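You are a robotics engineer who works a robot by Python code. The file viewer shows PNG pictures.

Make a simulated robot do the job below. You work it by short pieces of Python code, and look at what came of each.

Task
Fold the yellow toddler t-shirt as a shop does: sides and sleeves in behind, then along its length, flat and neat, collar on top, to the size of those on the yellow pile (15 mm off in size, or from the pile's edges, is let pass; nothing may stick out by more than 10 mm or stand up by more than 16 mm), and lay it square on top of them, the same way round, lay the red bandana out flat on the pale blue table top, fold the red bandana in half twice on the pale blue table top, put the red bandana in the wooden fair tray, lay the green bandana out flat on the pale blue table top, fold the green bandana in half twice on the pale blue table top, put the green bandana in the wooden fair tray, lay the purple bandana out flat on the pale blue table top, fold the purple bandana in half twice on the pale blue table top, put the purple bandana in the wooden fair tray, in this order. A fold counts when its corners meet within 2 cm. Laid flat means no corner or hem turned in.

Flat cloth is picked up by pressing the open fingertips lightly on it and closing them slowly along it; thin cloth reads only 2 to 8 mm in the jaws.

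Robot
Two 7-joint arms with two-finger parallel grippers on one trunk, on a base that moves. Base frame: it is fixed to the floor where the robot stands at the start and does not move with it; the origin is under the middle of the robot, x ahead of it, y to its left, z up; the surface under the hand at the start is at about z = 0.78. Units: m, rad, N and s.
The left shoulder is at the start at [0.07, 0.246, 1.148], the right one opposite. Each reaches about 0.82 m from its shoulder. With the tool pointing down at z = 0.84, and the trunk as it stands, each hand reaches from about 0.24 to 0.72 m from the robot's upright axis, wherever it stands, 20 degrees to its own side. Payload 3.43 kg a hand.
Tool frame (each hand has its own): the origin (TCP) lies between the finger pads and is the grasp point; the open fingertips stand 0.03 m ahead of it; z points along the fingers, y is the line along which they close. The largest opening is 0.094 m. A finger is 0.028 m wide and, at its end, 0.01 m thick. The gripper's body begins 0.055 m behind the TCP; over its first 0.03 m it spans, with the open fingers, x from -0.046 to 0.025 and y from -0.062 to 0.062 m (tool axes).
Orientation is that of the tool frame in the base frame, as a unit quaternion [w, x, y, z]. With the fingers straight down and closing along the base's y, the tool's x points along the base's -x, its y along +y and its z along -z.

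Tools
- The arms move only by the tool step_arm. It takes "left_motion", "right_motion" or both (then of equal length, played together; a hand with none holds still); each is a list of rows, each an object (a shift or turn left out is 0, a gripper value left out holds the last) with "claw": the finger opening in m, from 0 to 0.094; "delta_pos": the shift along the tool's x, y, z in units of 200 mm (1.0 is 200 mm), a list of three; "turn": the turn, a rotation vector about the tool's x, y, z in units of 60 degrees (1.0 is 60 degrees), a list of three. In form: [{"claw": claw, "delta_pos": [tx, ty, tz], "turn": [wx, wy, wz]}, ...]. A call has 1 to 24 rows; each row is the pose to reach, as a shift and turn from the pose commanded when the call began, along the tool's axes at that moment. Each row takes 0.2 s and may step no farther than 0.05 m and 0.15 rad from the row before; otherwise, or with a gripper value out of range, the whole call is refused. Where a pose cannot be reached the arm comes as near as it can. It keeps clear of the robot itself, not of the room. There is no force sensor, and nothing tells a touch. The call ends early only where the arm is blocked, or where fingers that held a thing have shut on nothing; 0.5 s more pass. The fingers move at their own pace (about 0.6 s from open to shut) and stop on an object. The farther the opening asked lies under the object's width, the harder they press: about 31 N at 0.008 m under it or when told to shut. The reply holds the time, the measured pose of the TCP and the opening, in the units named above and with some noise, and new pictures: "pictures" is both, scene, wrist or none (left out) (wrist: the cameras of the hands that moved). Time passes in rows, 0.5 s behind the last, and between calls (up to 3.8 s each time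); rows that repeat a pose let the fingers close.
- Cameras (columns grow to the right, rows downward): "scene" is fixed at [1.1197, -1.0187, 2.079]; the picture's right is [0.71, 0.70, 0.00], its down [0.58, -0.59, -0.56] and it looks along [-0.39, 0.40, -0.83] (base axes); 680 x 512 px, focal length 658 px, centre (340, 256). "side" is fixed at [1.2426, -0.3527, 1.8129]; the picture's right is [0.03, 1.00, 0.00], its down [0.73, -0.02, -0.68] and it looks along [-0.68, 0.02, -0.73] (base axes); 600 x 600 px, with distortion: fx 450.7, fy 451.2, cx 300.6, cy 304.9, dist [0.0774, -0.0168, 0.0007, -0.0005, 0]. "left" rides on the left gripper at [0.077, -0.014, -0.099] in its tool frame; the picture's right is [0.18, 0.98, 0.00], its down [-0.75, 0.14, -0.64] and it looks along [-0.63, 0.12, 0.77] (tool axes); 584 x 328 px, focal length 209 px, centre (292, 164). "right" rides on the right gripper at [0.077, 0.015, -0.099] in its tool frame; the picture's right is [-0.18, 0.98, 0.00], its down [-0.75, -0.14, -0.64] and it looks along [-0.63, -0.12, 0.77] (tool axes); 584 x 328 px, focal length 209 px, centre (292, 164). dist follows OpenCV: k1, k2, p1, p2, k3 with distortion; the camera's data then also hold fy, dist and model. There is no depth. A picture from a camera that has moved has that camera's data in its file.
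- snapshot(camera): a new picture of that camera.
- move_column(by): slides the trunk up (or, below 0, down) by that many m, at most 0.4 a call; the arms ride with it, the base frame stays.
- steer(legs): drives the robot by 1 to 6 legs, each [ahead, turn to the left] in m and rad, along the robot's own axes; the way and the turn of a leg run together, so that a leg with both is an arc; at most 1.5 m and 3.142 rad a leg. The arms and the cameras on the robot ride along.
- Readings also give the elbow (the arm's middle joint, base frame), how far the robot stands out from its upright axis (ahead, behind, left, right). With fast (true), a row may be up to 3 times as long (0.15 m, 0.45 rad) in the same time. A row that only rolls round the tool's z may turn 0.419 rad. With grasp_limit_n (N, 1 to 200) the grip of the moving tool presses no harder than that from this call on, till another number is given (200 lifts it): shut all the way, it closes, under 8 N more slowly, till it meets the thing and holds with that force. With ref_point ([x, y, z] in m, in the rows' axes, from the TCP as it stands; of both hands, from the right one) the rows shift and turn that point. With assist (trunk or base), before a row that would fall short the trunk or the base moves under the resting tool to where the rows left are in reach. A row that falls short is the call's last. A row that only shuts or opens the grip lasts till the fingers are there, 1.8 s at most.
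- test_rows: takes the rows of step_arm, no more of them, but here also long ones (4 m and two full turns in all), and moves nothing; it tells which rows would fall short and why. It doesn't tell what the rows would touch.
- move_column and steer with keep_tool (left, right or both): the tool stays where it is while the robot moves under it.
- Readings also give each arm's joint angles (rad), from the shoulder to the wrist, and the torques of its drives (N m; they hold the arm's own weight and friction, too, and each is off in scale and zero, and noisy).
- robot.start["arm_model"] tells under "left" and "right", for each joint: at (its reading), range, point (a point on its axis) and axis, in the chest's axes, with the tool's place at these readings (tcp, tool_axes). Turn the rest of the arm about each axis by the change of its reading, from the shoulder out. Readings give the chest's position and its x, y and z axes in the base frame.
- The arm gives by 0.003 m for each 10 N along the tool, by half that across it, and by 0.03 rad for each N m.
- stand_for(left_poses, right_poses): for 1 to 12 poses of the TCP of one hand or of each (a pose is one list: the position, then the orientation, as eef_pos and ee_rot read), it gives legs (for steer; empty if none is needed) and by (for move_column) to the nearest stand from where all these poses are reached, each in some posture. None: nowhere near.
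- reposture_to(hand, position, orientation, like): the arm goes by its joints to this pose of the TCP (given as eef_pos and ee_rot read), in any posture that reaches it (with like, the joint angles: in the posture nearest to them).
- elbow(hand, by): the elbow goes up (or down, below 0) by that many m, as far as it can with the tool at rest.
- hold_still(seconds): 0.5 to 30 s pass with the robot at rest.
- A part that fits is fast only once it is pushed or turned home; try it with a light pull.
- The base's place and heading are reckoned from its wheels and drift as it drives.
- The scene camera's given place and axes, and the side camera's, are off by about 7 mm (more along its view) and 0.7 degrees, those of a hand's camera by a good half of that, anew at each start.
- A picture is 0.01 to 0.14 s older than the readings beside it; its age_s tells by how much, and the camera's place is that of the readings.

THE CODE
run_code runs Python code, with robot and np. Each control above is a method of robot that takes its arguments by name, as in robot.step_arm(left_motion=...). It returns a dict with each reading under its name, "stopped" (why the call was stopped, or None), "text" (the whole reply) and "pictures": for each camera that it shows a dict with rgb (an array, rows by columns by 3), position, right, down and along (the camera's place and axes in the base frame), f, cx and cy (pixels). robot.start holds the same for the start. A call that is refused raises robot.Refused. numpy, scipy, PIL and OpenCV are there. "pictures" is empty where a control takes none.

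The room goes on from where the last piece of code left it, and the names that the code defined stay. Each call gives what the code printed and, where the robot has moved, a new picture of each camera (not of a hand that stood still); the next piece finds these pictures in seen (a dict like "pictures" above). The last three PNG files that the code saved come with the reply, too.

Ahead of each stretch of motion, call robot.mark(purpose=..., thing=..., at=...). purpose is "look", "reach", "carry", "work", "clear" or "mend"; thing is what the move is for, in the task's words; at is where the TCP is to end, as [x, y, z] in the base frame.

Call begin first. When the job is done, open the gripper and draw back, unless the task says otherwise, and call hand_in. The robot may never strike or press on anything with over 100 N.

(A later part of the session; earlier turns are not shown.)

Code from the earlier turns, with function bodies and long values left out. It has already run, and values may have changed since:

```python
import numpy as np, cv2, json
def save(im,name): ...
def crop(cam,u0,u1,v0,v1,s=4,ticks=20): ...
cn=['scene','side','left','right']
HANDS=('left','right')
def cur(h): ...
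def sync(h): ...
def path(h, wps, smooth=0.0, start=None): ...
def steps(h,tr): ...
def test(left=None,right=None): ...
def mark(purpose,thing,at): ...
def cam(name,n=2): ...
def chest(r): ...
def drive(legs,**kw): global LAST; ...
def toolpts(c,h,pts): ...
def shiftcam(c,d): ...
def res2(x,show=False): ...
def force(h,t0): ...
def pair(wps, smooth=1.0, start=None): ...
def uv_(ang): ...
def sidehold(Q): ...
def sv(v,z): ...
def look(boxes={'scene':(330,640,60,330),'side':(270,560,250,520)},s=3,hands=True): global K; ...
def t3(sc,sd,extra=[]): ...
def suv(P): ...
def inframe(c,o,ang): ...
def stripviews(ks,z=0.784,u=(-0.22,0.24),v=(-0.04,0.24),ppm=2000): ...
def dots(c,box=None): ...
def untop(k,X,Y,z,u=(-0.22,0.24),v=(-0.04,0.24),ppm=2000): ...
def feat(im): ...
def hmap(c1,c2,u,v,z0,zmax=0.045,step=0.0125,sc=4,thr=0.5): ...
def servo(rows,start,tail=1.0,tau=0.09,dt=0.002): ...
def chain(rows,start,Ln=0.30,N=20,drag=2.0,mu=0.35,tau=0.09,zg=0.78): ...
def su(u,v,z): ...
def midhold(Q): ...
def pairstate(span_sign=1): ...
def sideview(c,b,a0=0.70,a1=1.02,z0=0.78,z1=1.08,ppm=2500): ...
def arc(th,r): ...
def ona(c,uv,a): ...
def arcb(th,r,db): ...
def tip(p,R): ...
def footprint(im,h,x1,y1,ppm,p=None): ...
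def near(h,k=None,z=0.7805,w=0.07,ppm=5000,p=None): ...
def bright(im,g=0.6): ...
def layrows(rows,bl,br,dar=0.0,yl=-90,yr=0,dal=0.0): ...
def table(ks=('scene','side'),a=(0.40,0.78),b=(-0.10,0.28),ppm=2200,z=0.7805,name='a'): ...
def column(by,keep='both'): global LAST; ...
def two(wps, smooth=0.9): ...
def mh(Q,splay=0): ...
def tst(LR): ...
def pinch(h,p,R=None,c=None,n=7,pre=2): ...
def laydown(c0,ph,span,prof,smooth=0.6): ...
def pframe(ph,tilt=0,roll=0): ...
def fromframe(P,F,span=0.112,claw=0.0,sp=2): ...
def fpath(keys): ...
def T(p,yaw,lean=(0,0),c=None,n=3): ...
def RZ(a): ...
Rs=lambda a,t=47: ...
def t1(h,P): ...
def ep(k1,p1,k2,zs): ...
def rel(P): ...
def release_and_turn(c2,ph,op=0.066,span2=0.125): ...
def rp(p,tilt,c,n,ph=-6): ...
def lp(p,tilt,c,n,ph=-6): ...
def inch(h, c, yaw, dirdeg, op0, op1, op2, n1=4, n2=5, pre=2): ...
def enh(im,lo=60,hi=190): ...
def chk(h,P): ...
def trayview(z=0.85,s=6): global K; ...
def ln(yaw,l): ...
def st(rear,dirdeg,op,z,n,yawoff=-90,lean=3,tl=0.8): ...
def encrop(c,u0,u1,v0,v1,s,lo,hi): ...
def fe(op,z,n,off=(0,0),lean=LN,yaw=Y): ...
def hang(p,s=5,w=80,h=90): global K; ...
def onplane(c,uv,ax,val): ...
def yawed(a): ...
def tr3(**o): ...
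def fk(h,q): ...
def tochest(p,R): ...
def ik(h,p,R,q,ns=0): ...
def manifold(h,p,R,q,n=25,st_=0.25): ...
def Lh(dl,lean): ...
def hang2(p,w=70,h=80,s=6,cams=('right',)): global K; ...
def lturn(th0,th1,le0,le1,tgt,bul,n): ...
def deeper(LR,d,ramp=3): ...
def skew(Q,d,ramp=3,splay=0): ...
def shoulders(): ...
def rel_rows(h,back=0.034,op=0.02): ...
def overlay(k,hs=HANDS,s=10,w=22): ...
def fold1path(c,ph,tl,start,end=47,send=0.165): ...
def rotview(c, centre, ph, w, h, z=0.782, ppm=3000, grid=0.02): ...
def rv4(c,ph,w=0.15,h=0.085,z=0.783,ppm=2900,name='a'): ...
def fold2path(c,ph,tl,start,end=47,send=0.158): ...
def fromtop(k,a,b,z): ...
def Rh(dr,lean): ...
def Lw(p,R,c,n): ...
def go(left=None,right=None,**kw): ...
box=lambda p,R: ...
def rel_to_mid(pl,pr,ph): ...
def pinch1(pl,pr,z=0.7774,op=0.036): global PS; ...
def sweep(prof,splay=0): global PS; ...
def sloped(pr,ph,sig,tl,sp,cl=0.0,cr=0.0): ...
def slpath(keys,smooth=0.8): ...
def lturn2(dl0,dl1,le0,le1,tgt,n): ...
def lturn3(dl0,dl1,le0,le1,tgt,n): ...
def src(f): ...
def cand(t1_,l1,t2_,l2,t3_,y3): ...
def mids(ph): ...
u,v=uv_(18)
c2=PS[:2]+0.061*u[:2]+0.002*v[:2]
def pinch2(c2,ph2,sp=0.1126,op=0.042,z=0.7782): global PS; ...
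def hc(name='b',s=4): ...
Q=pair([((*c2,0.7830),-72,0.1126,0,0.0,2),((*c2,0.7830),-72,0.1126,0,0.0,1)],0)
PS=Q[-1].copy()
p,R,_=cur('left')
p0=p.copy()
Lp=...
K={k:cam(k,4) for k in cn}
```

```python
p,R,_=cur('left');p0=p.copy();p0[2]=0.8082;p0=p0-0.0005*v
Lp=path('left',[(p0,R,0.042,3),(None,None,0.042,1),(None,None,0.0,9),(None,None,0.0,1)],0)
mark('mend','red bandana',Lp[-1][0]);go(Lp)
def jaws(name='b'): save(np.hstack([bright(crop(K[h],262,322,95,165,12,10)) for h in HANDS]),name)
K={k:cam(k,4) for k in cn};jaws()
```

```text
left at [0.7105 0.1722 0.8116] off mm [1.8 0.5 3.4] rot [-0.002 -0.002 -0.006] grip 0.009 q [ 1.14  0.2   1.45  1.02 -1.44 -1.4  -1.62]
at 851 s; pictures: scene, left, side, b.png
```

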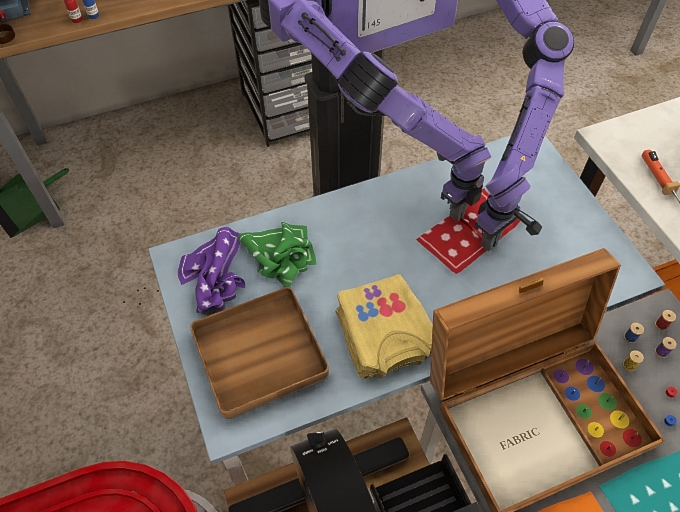

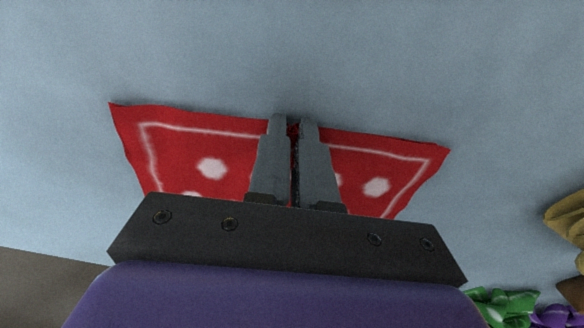

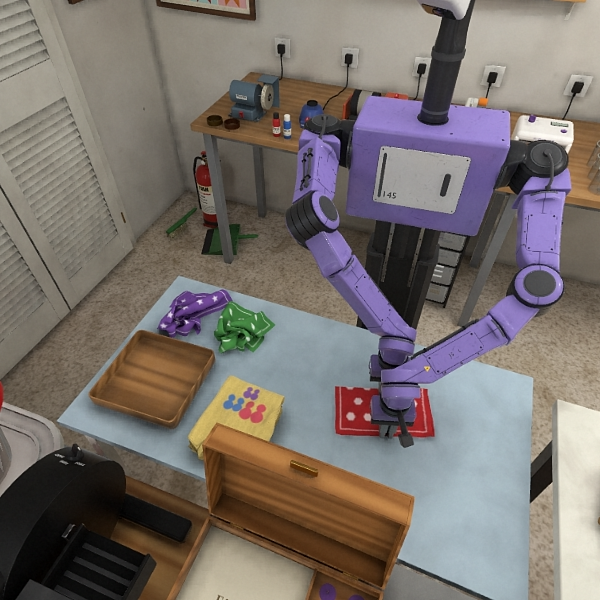

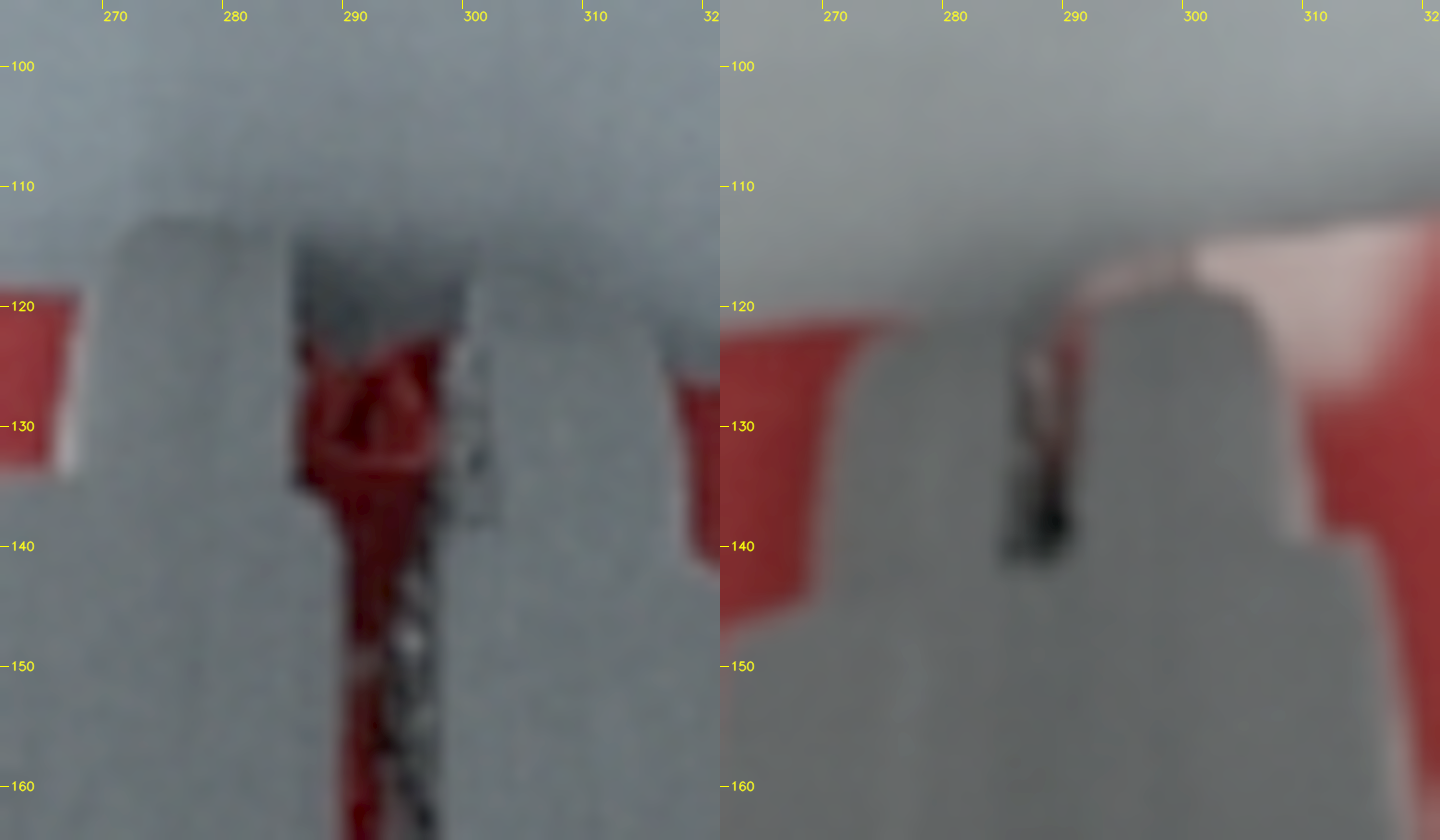

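```python
p,R,_=cur('left');p0=p.copy();p1=p0+0.0045*v-0.002*u
Lp=path('left',[(None,None,0.042,6),(None,None,0.042,1),(p0+[0,0,0.009],R,0.042,2),(p1+[0,0,0.009],R,0.051,2),(p1,R,0.051,3),(None,None,0.051,1),(None,None,0.0,10),(None,None,0.0,1)],0)
mark('mend','red bandana',Lp[-1][0]);go(Lp)
K={k:cam(k,4) for k in cn};jaws();rv4(c2,18,w=0.16,h=0.095,z=0.7825,ppm=2500)
```

```text
left at [0.7074 0.1766 0.8116] off mm [2.  1.2 3.4] rot [ 0.002 -0.002 -0.004] grip 0.0049 q [ 1.14  0.22  1.46  1.05 -1.44 -1.41 -1.6 ]
at 864 s; pictures: scene, left, side, b.png, a.png
```

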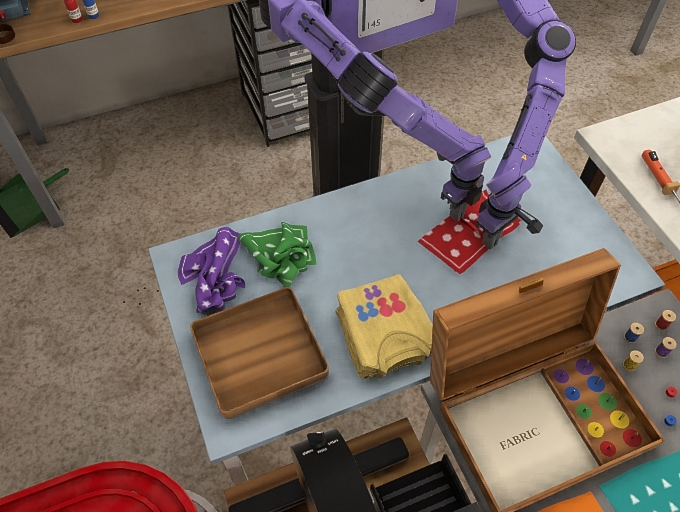

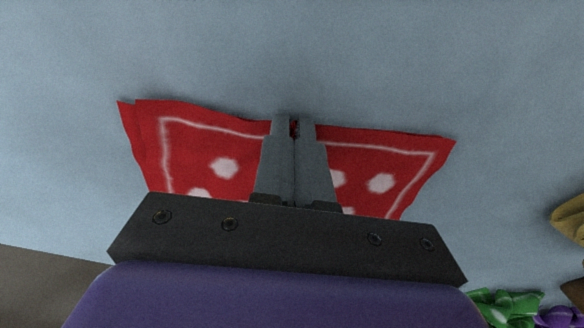

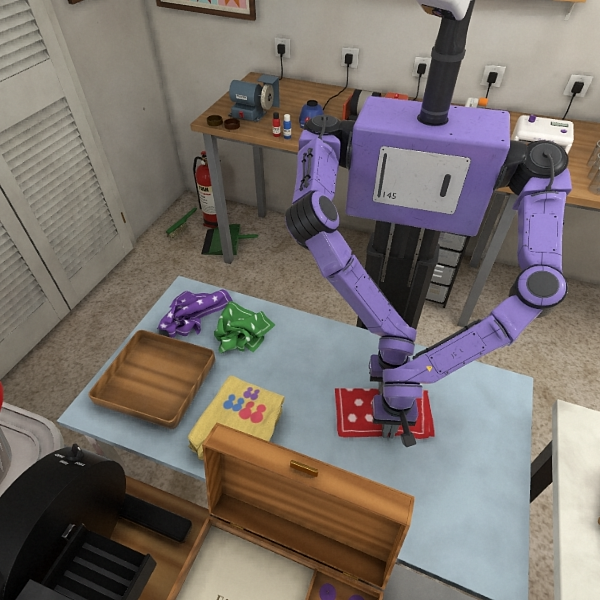

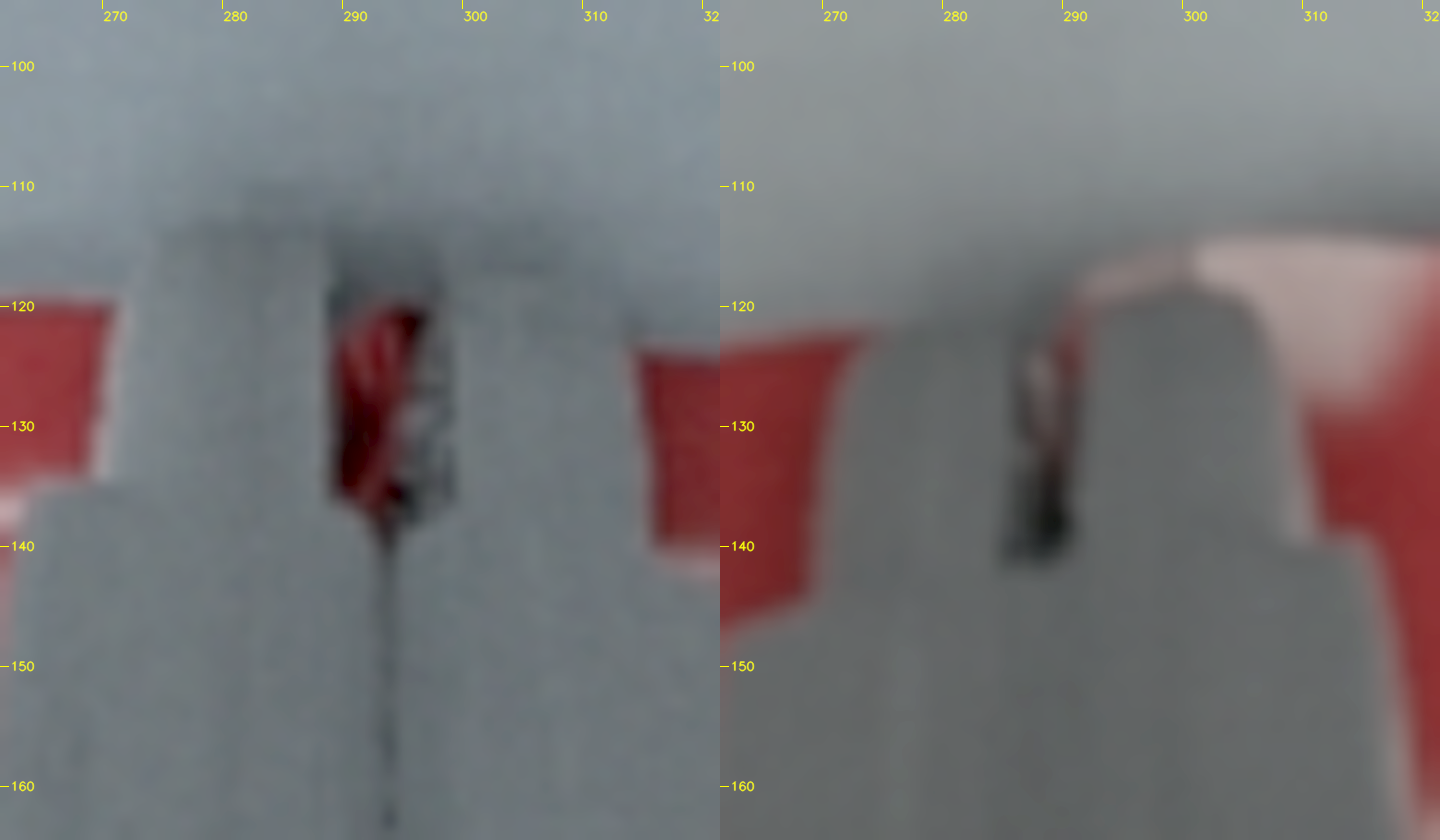

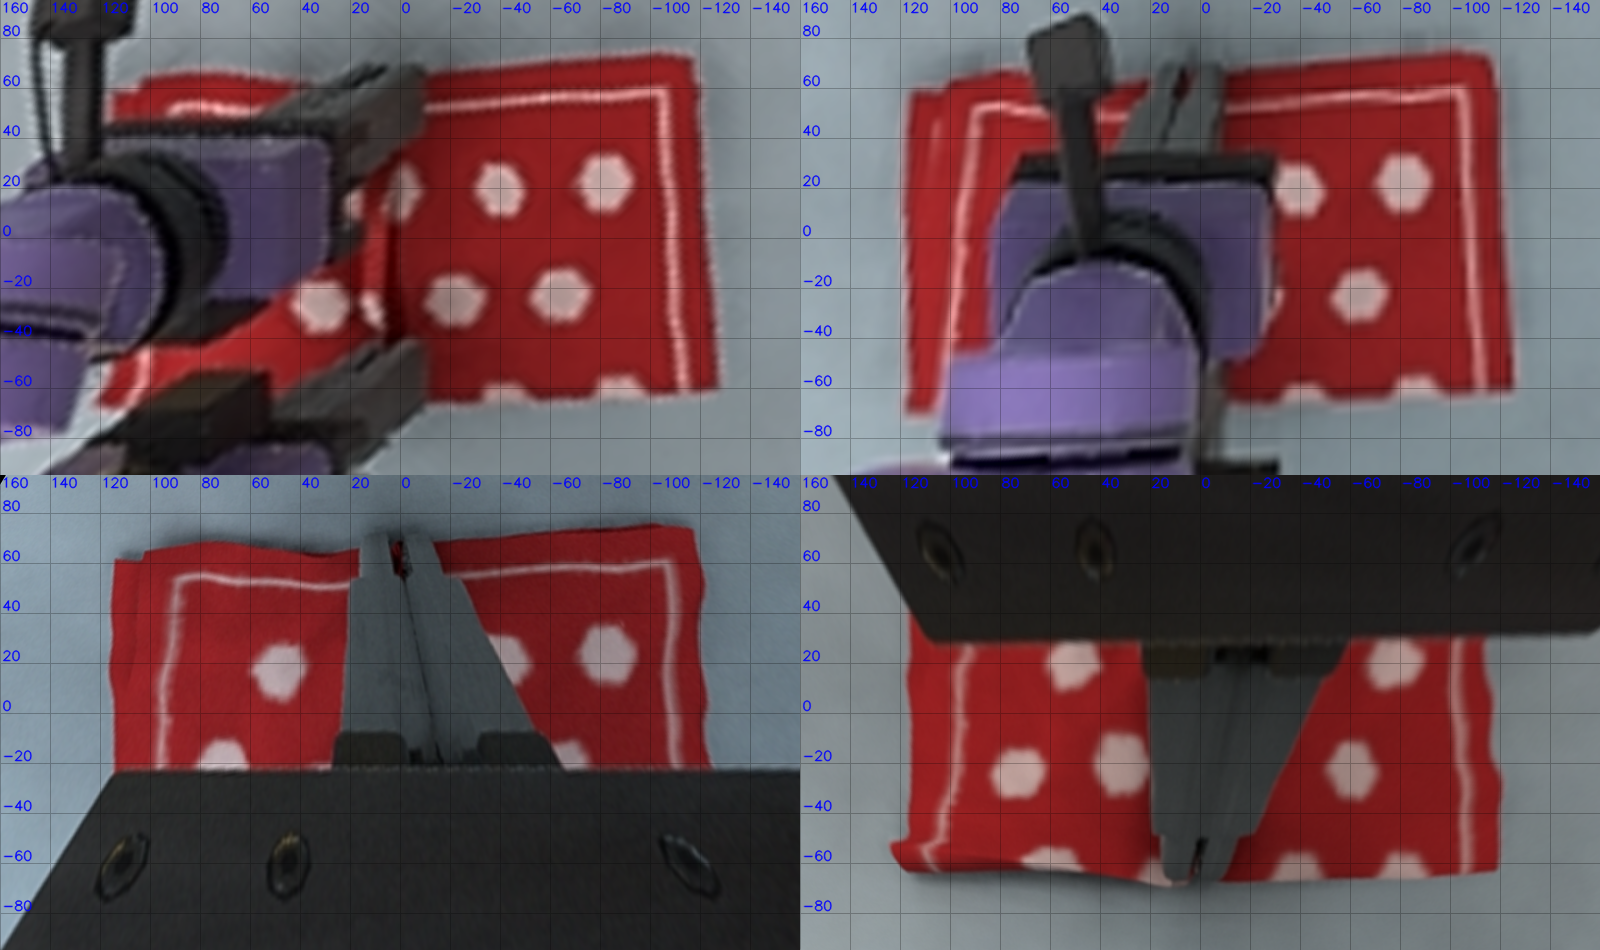

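```python
p,R,_=cur('left');p0=p.copy();p1=p0-0.0075*v
Lp=path('left',[(None,None,0.052,7),(None,None,0.052,1),(p0+[0,0,0.010],R,0.052,2),(p1+[0,0,0.010],R,0.049,2)],0)
mark('mend','red bandana',Lp[-1][0]);go(Lp)
K={k:cam(k,4) for k in cn};rv4(c2,18,w=0.16,h=0.095,z=0.7825,ppm=2500);save(bright(crop(K['left'],90,470,85,205,4,10)),'b')
```

```text
left at [0.7094 0.1699 0.8168] off mm [ 1.7  1.6 -1.4] rot [ 0.008  0.006 -0.006] grip 0.0487 q [ 1.15  0.2   1.44  1.04 -1.42 -1.43 -1.59]
at 868 s; pictures: scene, left, side, a.png, b.png
```

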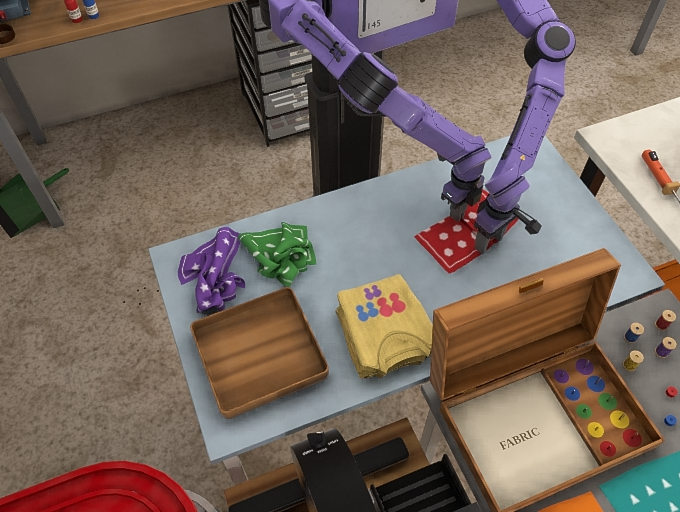

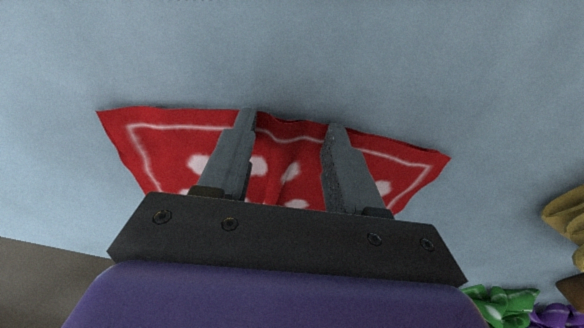

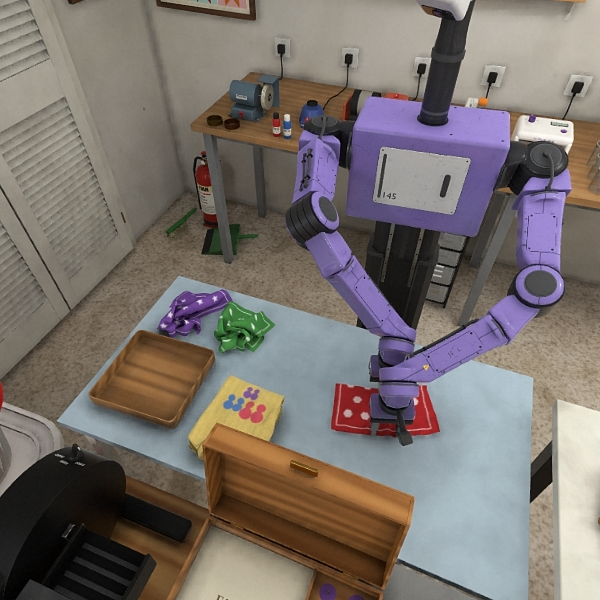

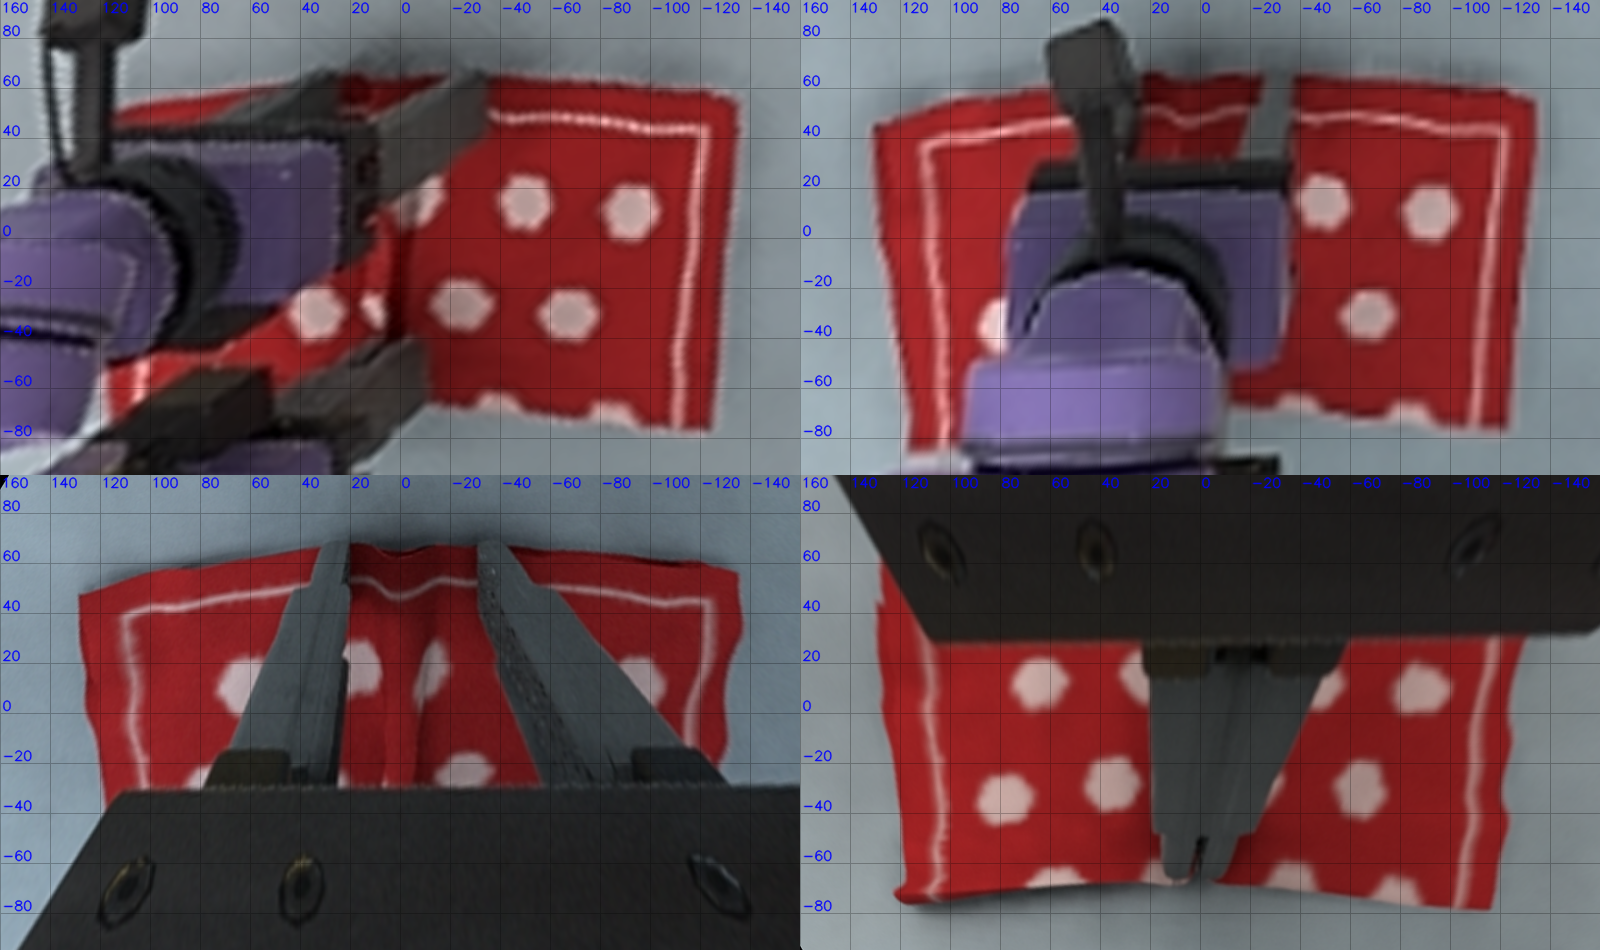

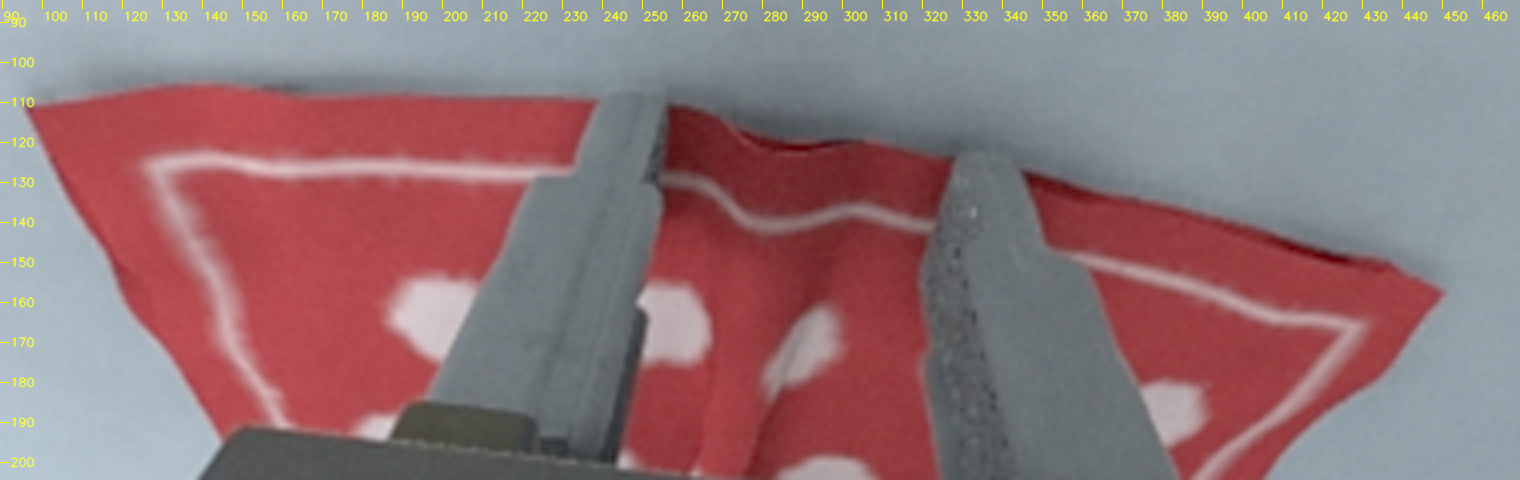

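```python
p,R,_=cur('left');p0=p.copy();p0[2]=0.8082;p0=p0-0.0005*v
Lp=path('left',[(p0+[0,0,0.007],R,0.045,1),(p0,R,0.045,3),(None,None,0.045,1),(None,None,0.0,9),(None,None,0.0,1)],0)
mark('mend','red bandana',Lp[-1][0]);go(Lp)
K={k:cam(k,4) for k in cn};jaws();rv4(c2,18,w=0.16,h=0.095,z=0.7825,ppm=2500)
```

```text
left at [0.7095 0.1689 0.8116] off mm [1.6 1.1 3.4] rot [ 0.002 -0.    -0.002] grip 0.0081 q [ 1.15  0.19  1.44  1.02 -1.43 -1.4  -1.6 ]
at 878 s; pictures: scene, left, side, b.png, a.png
```

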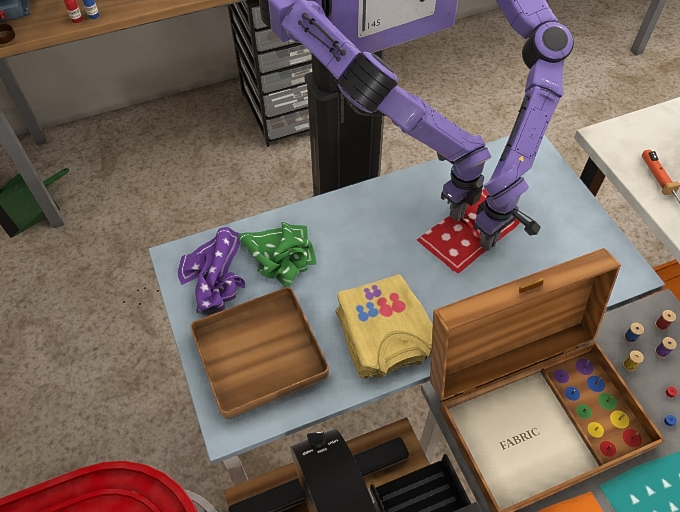

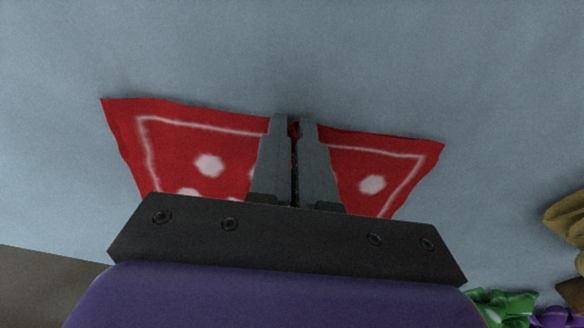

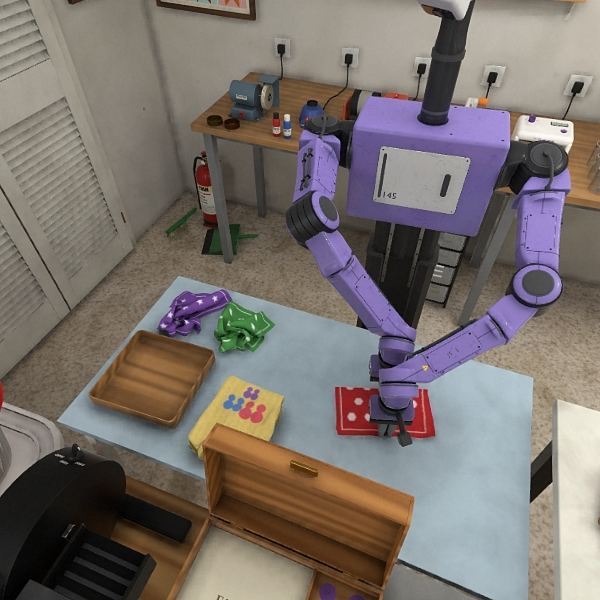

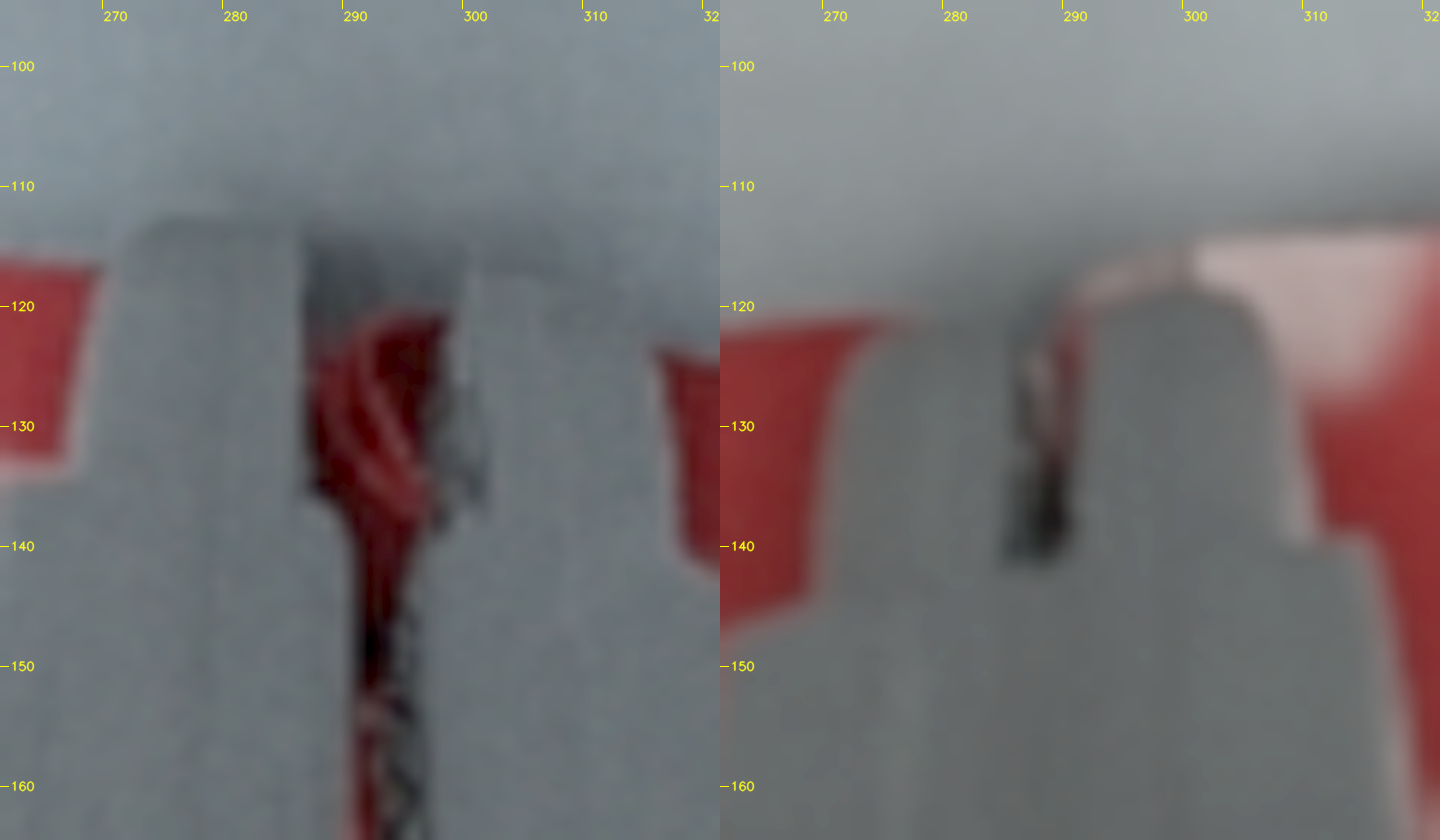

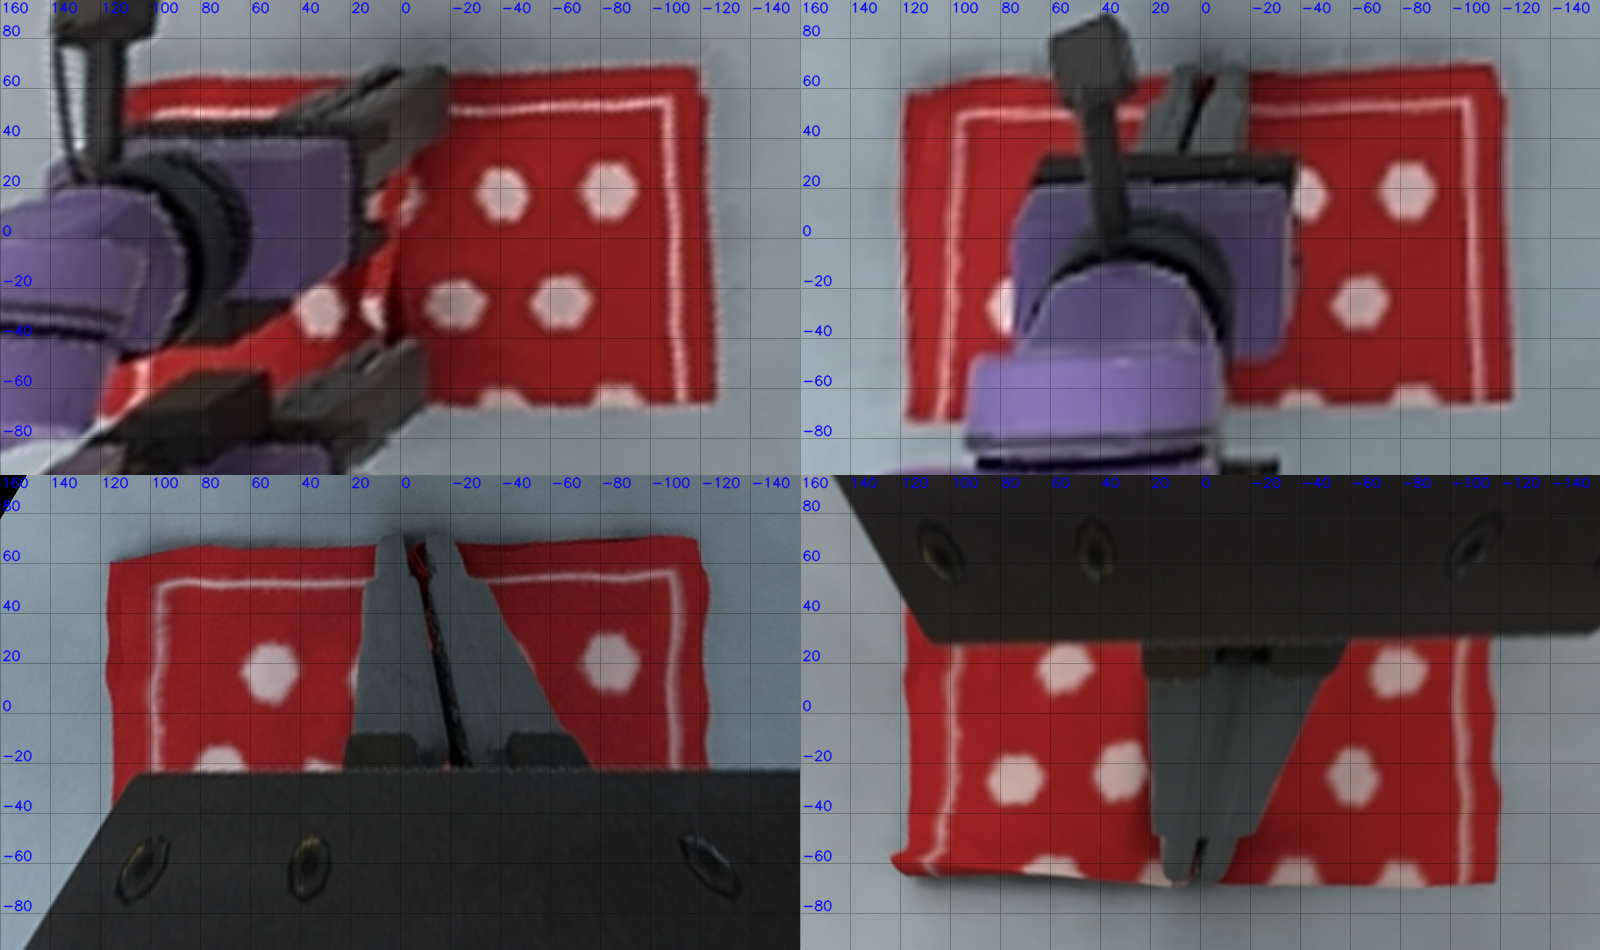

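```python
p,R,_=cur('left')
Lp=path('left',[(p+[0,0,0.0048],R,0.0,2),(None,None,0.0,1)],0)
mark('work','red bandana',Lp[-1][0]);go(Lp)
K={k:cam(k,6) for k in cn};save(cv2.convertScaleAbs(crop(K['left'],272,316,105,155,20,10),alpha=2.2),'b')
```

```text
left at [0.7087 0.1692 0.812 ] off mm [ 0.8  1.4 -1. ] rot [ 0.003  0.002 -0.002] grip 0.0075 q [ 1.15  0.2   1.43  1.03 -1.42 -1.4  -1.6 ]
at 879 s; pictures: scene, side, b.png
```

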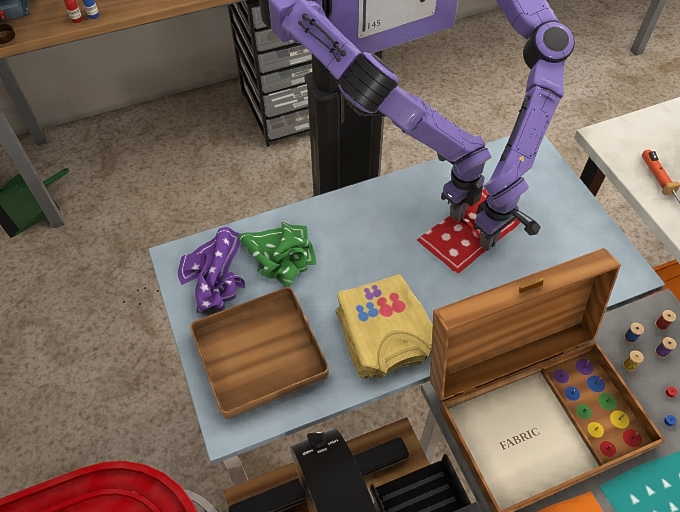

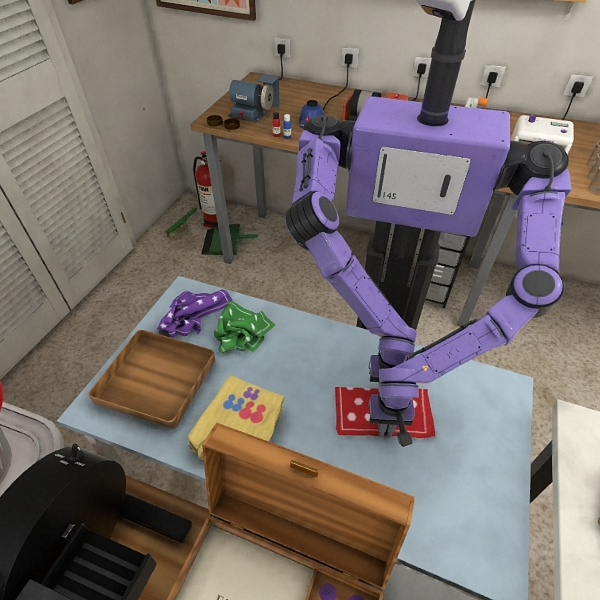

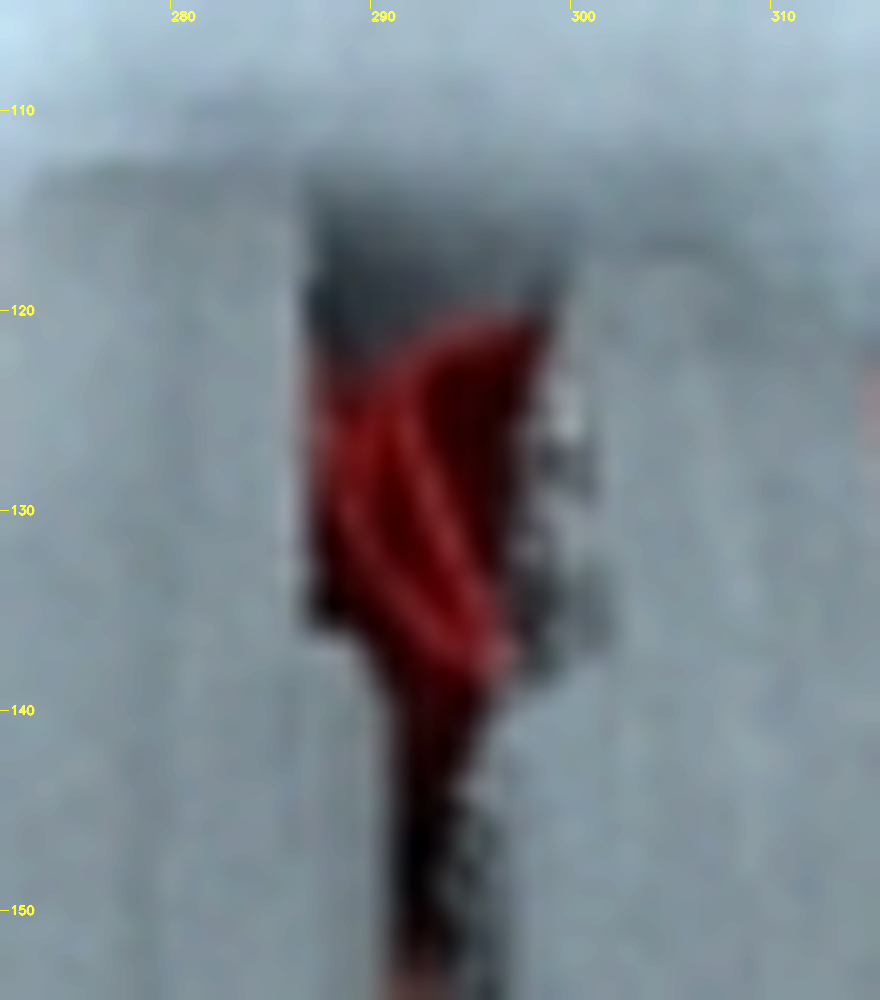

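```python
def setPS(t=0):
    global PS
    tl=cur('left')[0]+0.03*cur('left')[1][:,2];tr_=cur('right')[0]+0.03*cur('right')[1][:,2];d=tl-tr_
    PS=np.array([*((tl+tr_)/2),np.degrees(np.arctan2(d[1],d[0]))-90,np.linalg.norm(d[:2]),t,0.0]);print(np.round(PS,4))
setPS()
Q=pair([((PS[0],PS[1],0.845),PS[3],PS[4],0,0.0,5)],0)
LR=mh(Q,0.5);mark('work','red bandana',LR[1][-1][0]);go(*LR);PS=Q[-1].copy()
K={k:cam(k,5) for k in cn};save(cv2.convertScaleAbs(crop(K['left'],262,326,100,155,16,10),alpha=2.0),'b')
save(np.vstack([bright(crop(K[h],150,430,50,200,4,10)) for h in HANDS]),'a')
```

```text
[  0.6539   0.154    0.783  -75.6215   0.1108   0.       0.    ]
left at [0.7092 0.1699 0.8737] off mm [ 1.3  2.1 -1.3] rot [ 0.002  0.004 -0.005] grip 0.0026 q [ 1.23  0.28  1.48  1.21 -1.35 -1.55 -1.55]
right at [0.5999 0.1421 0.8728] off mm [-0.1  1.9 -2.2] rot [-0.007 -0.002  0.007] grip 0.0026 q [ 1.73 -0.06  0.8   1.52 -1.06 -0.96  1.48]
at 881 s; pictures: scene, right, left, side, b.png, a.png
```

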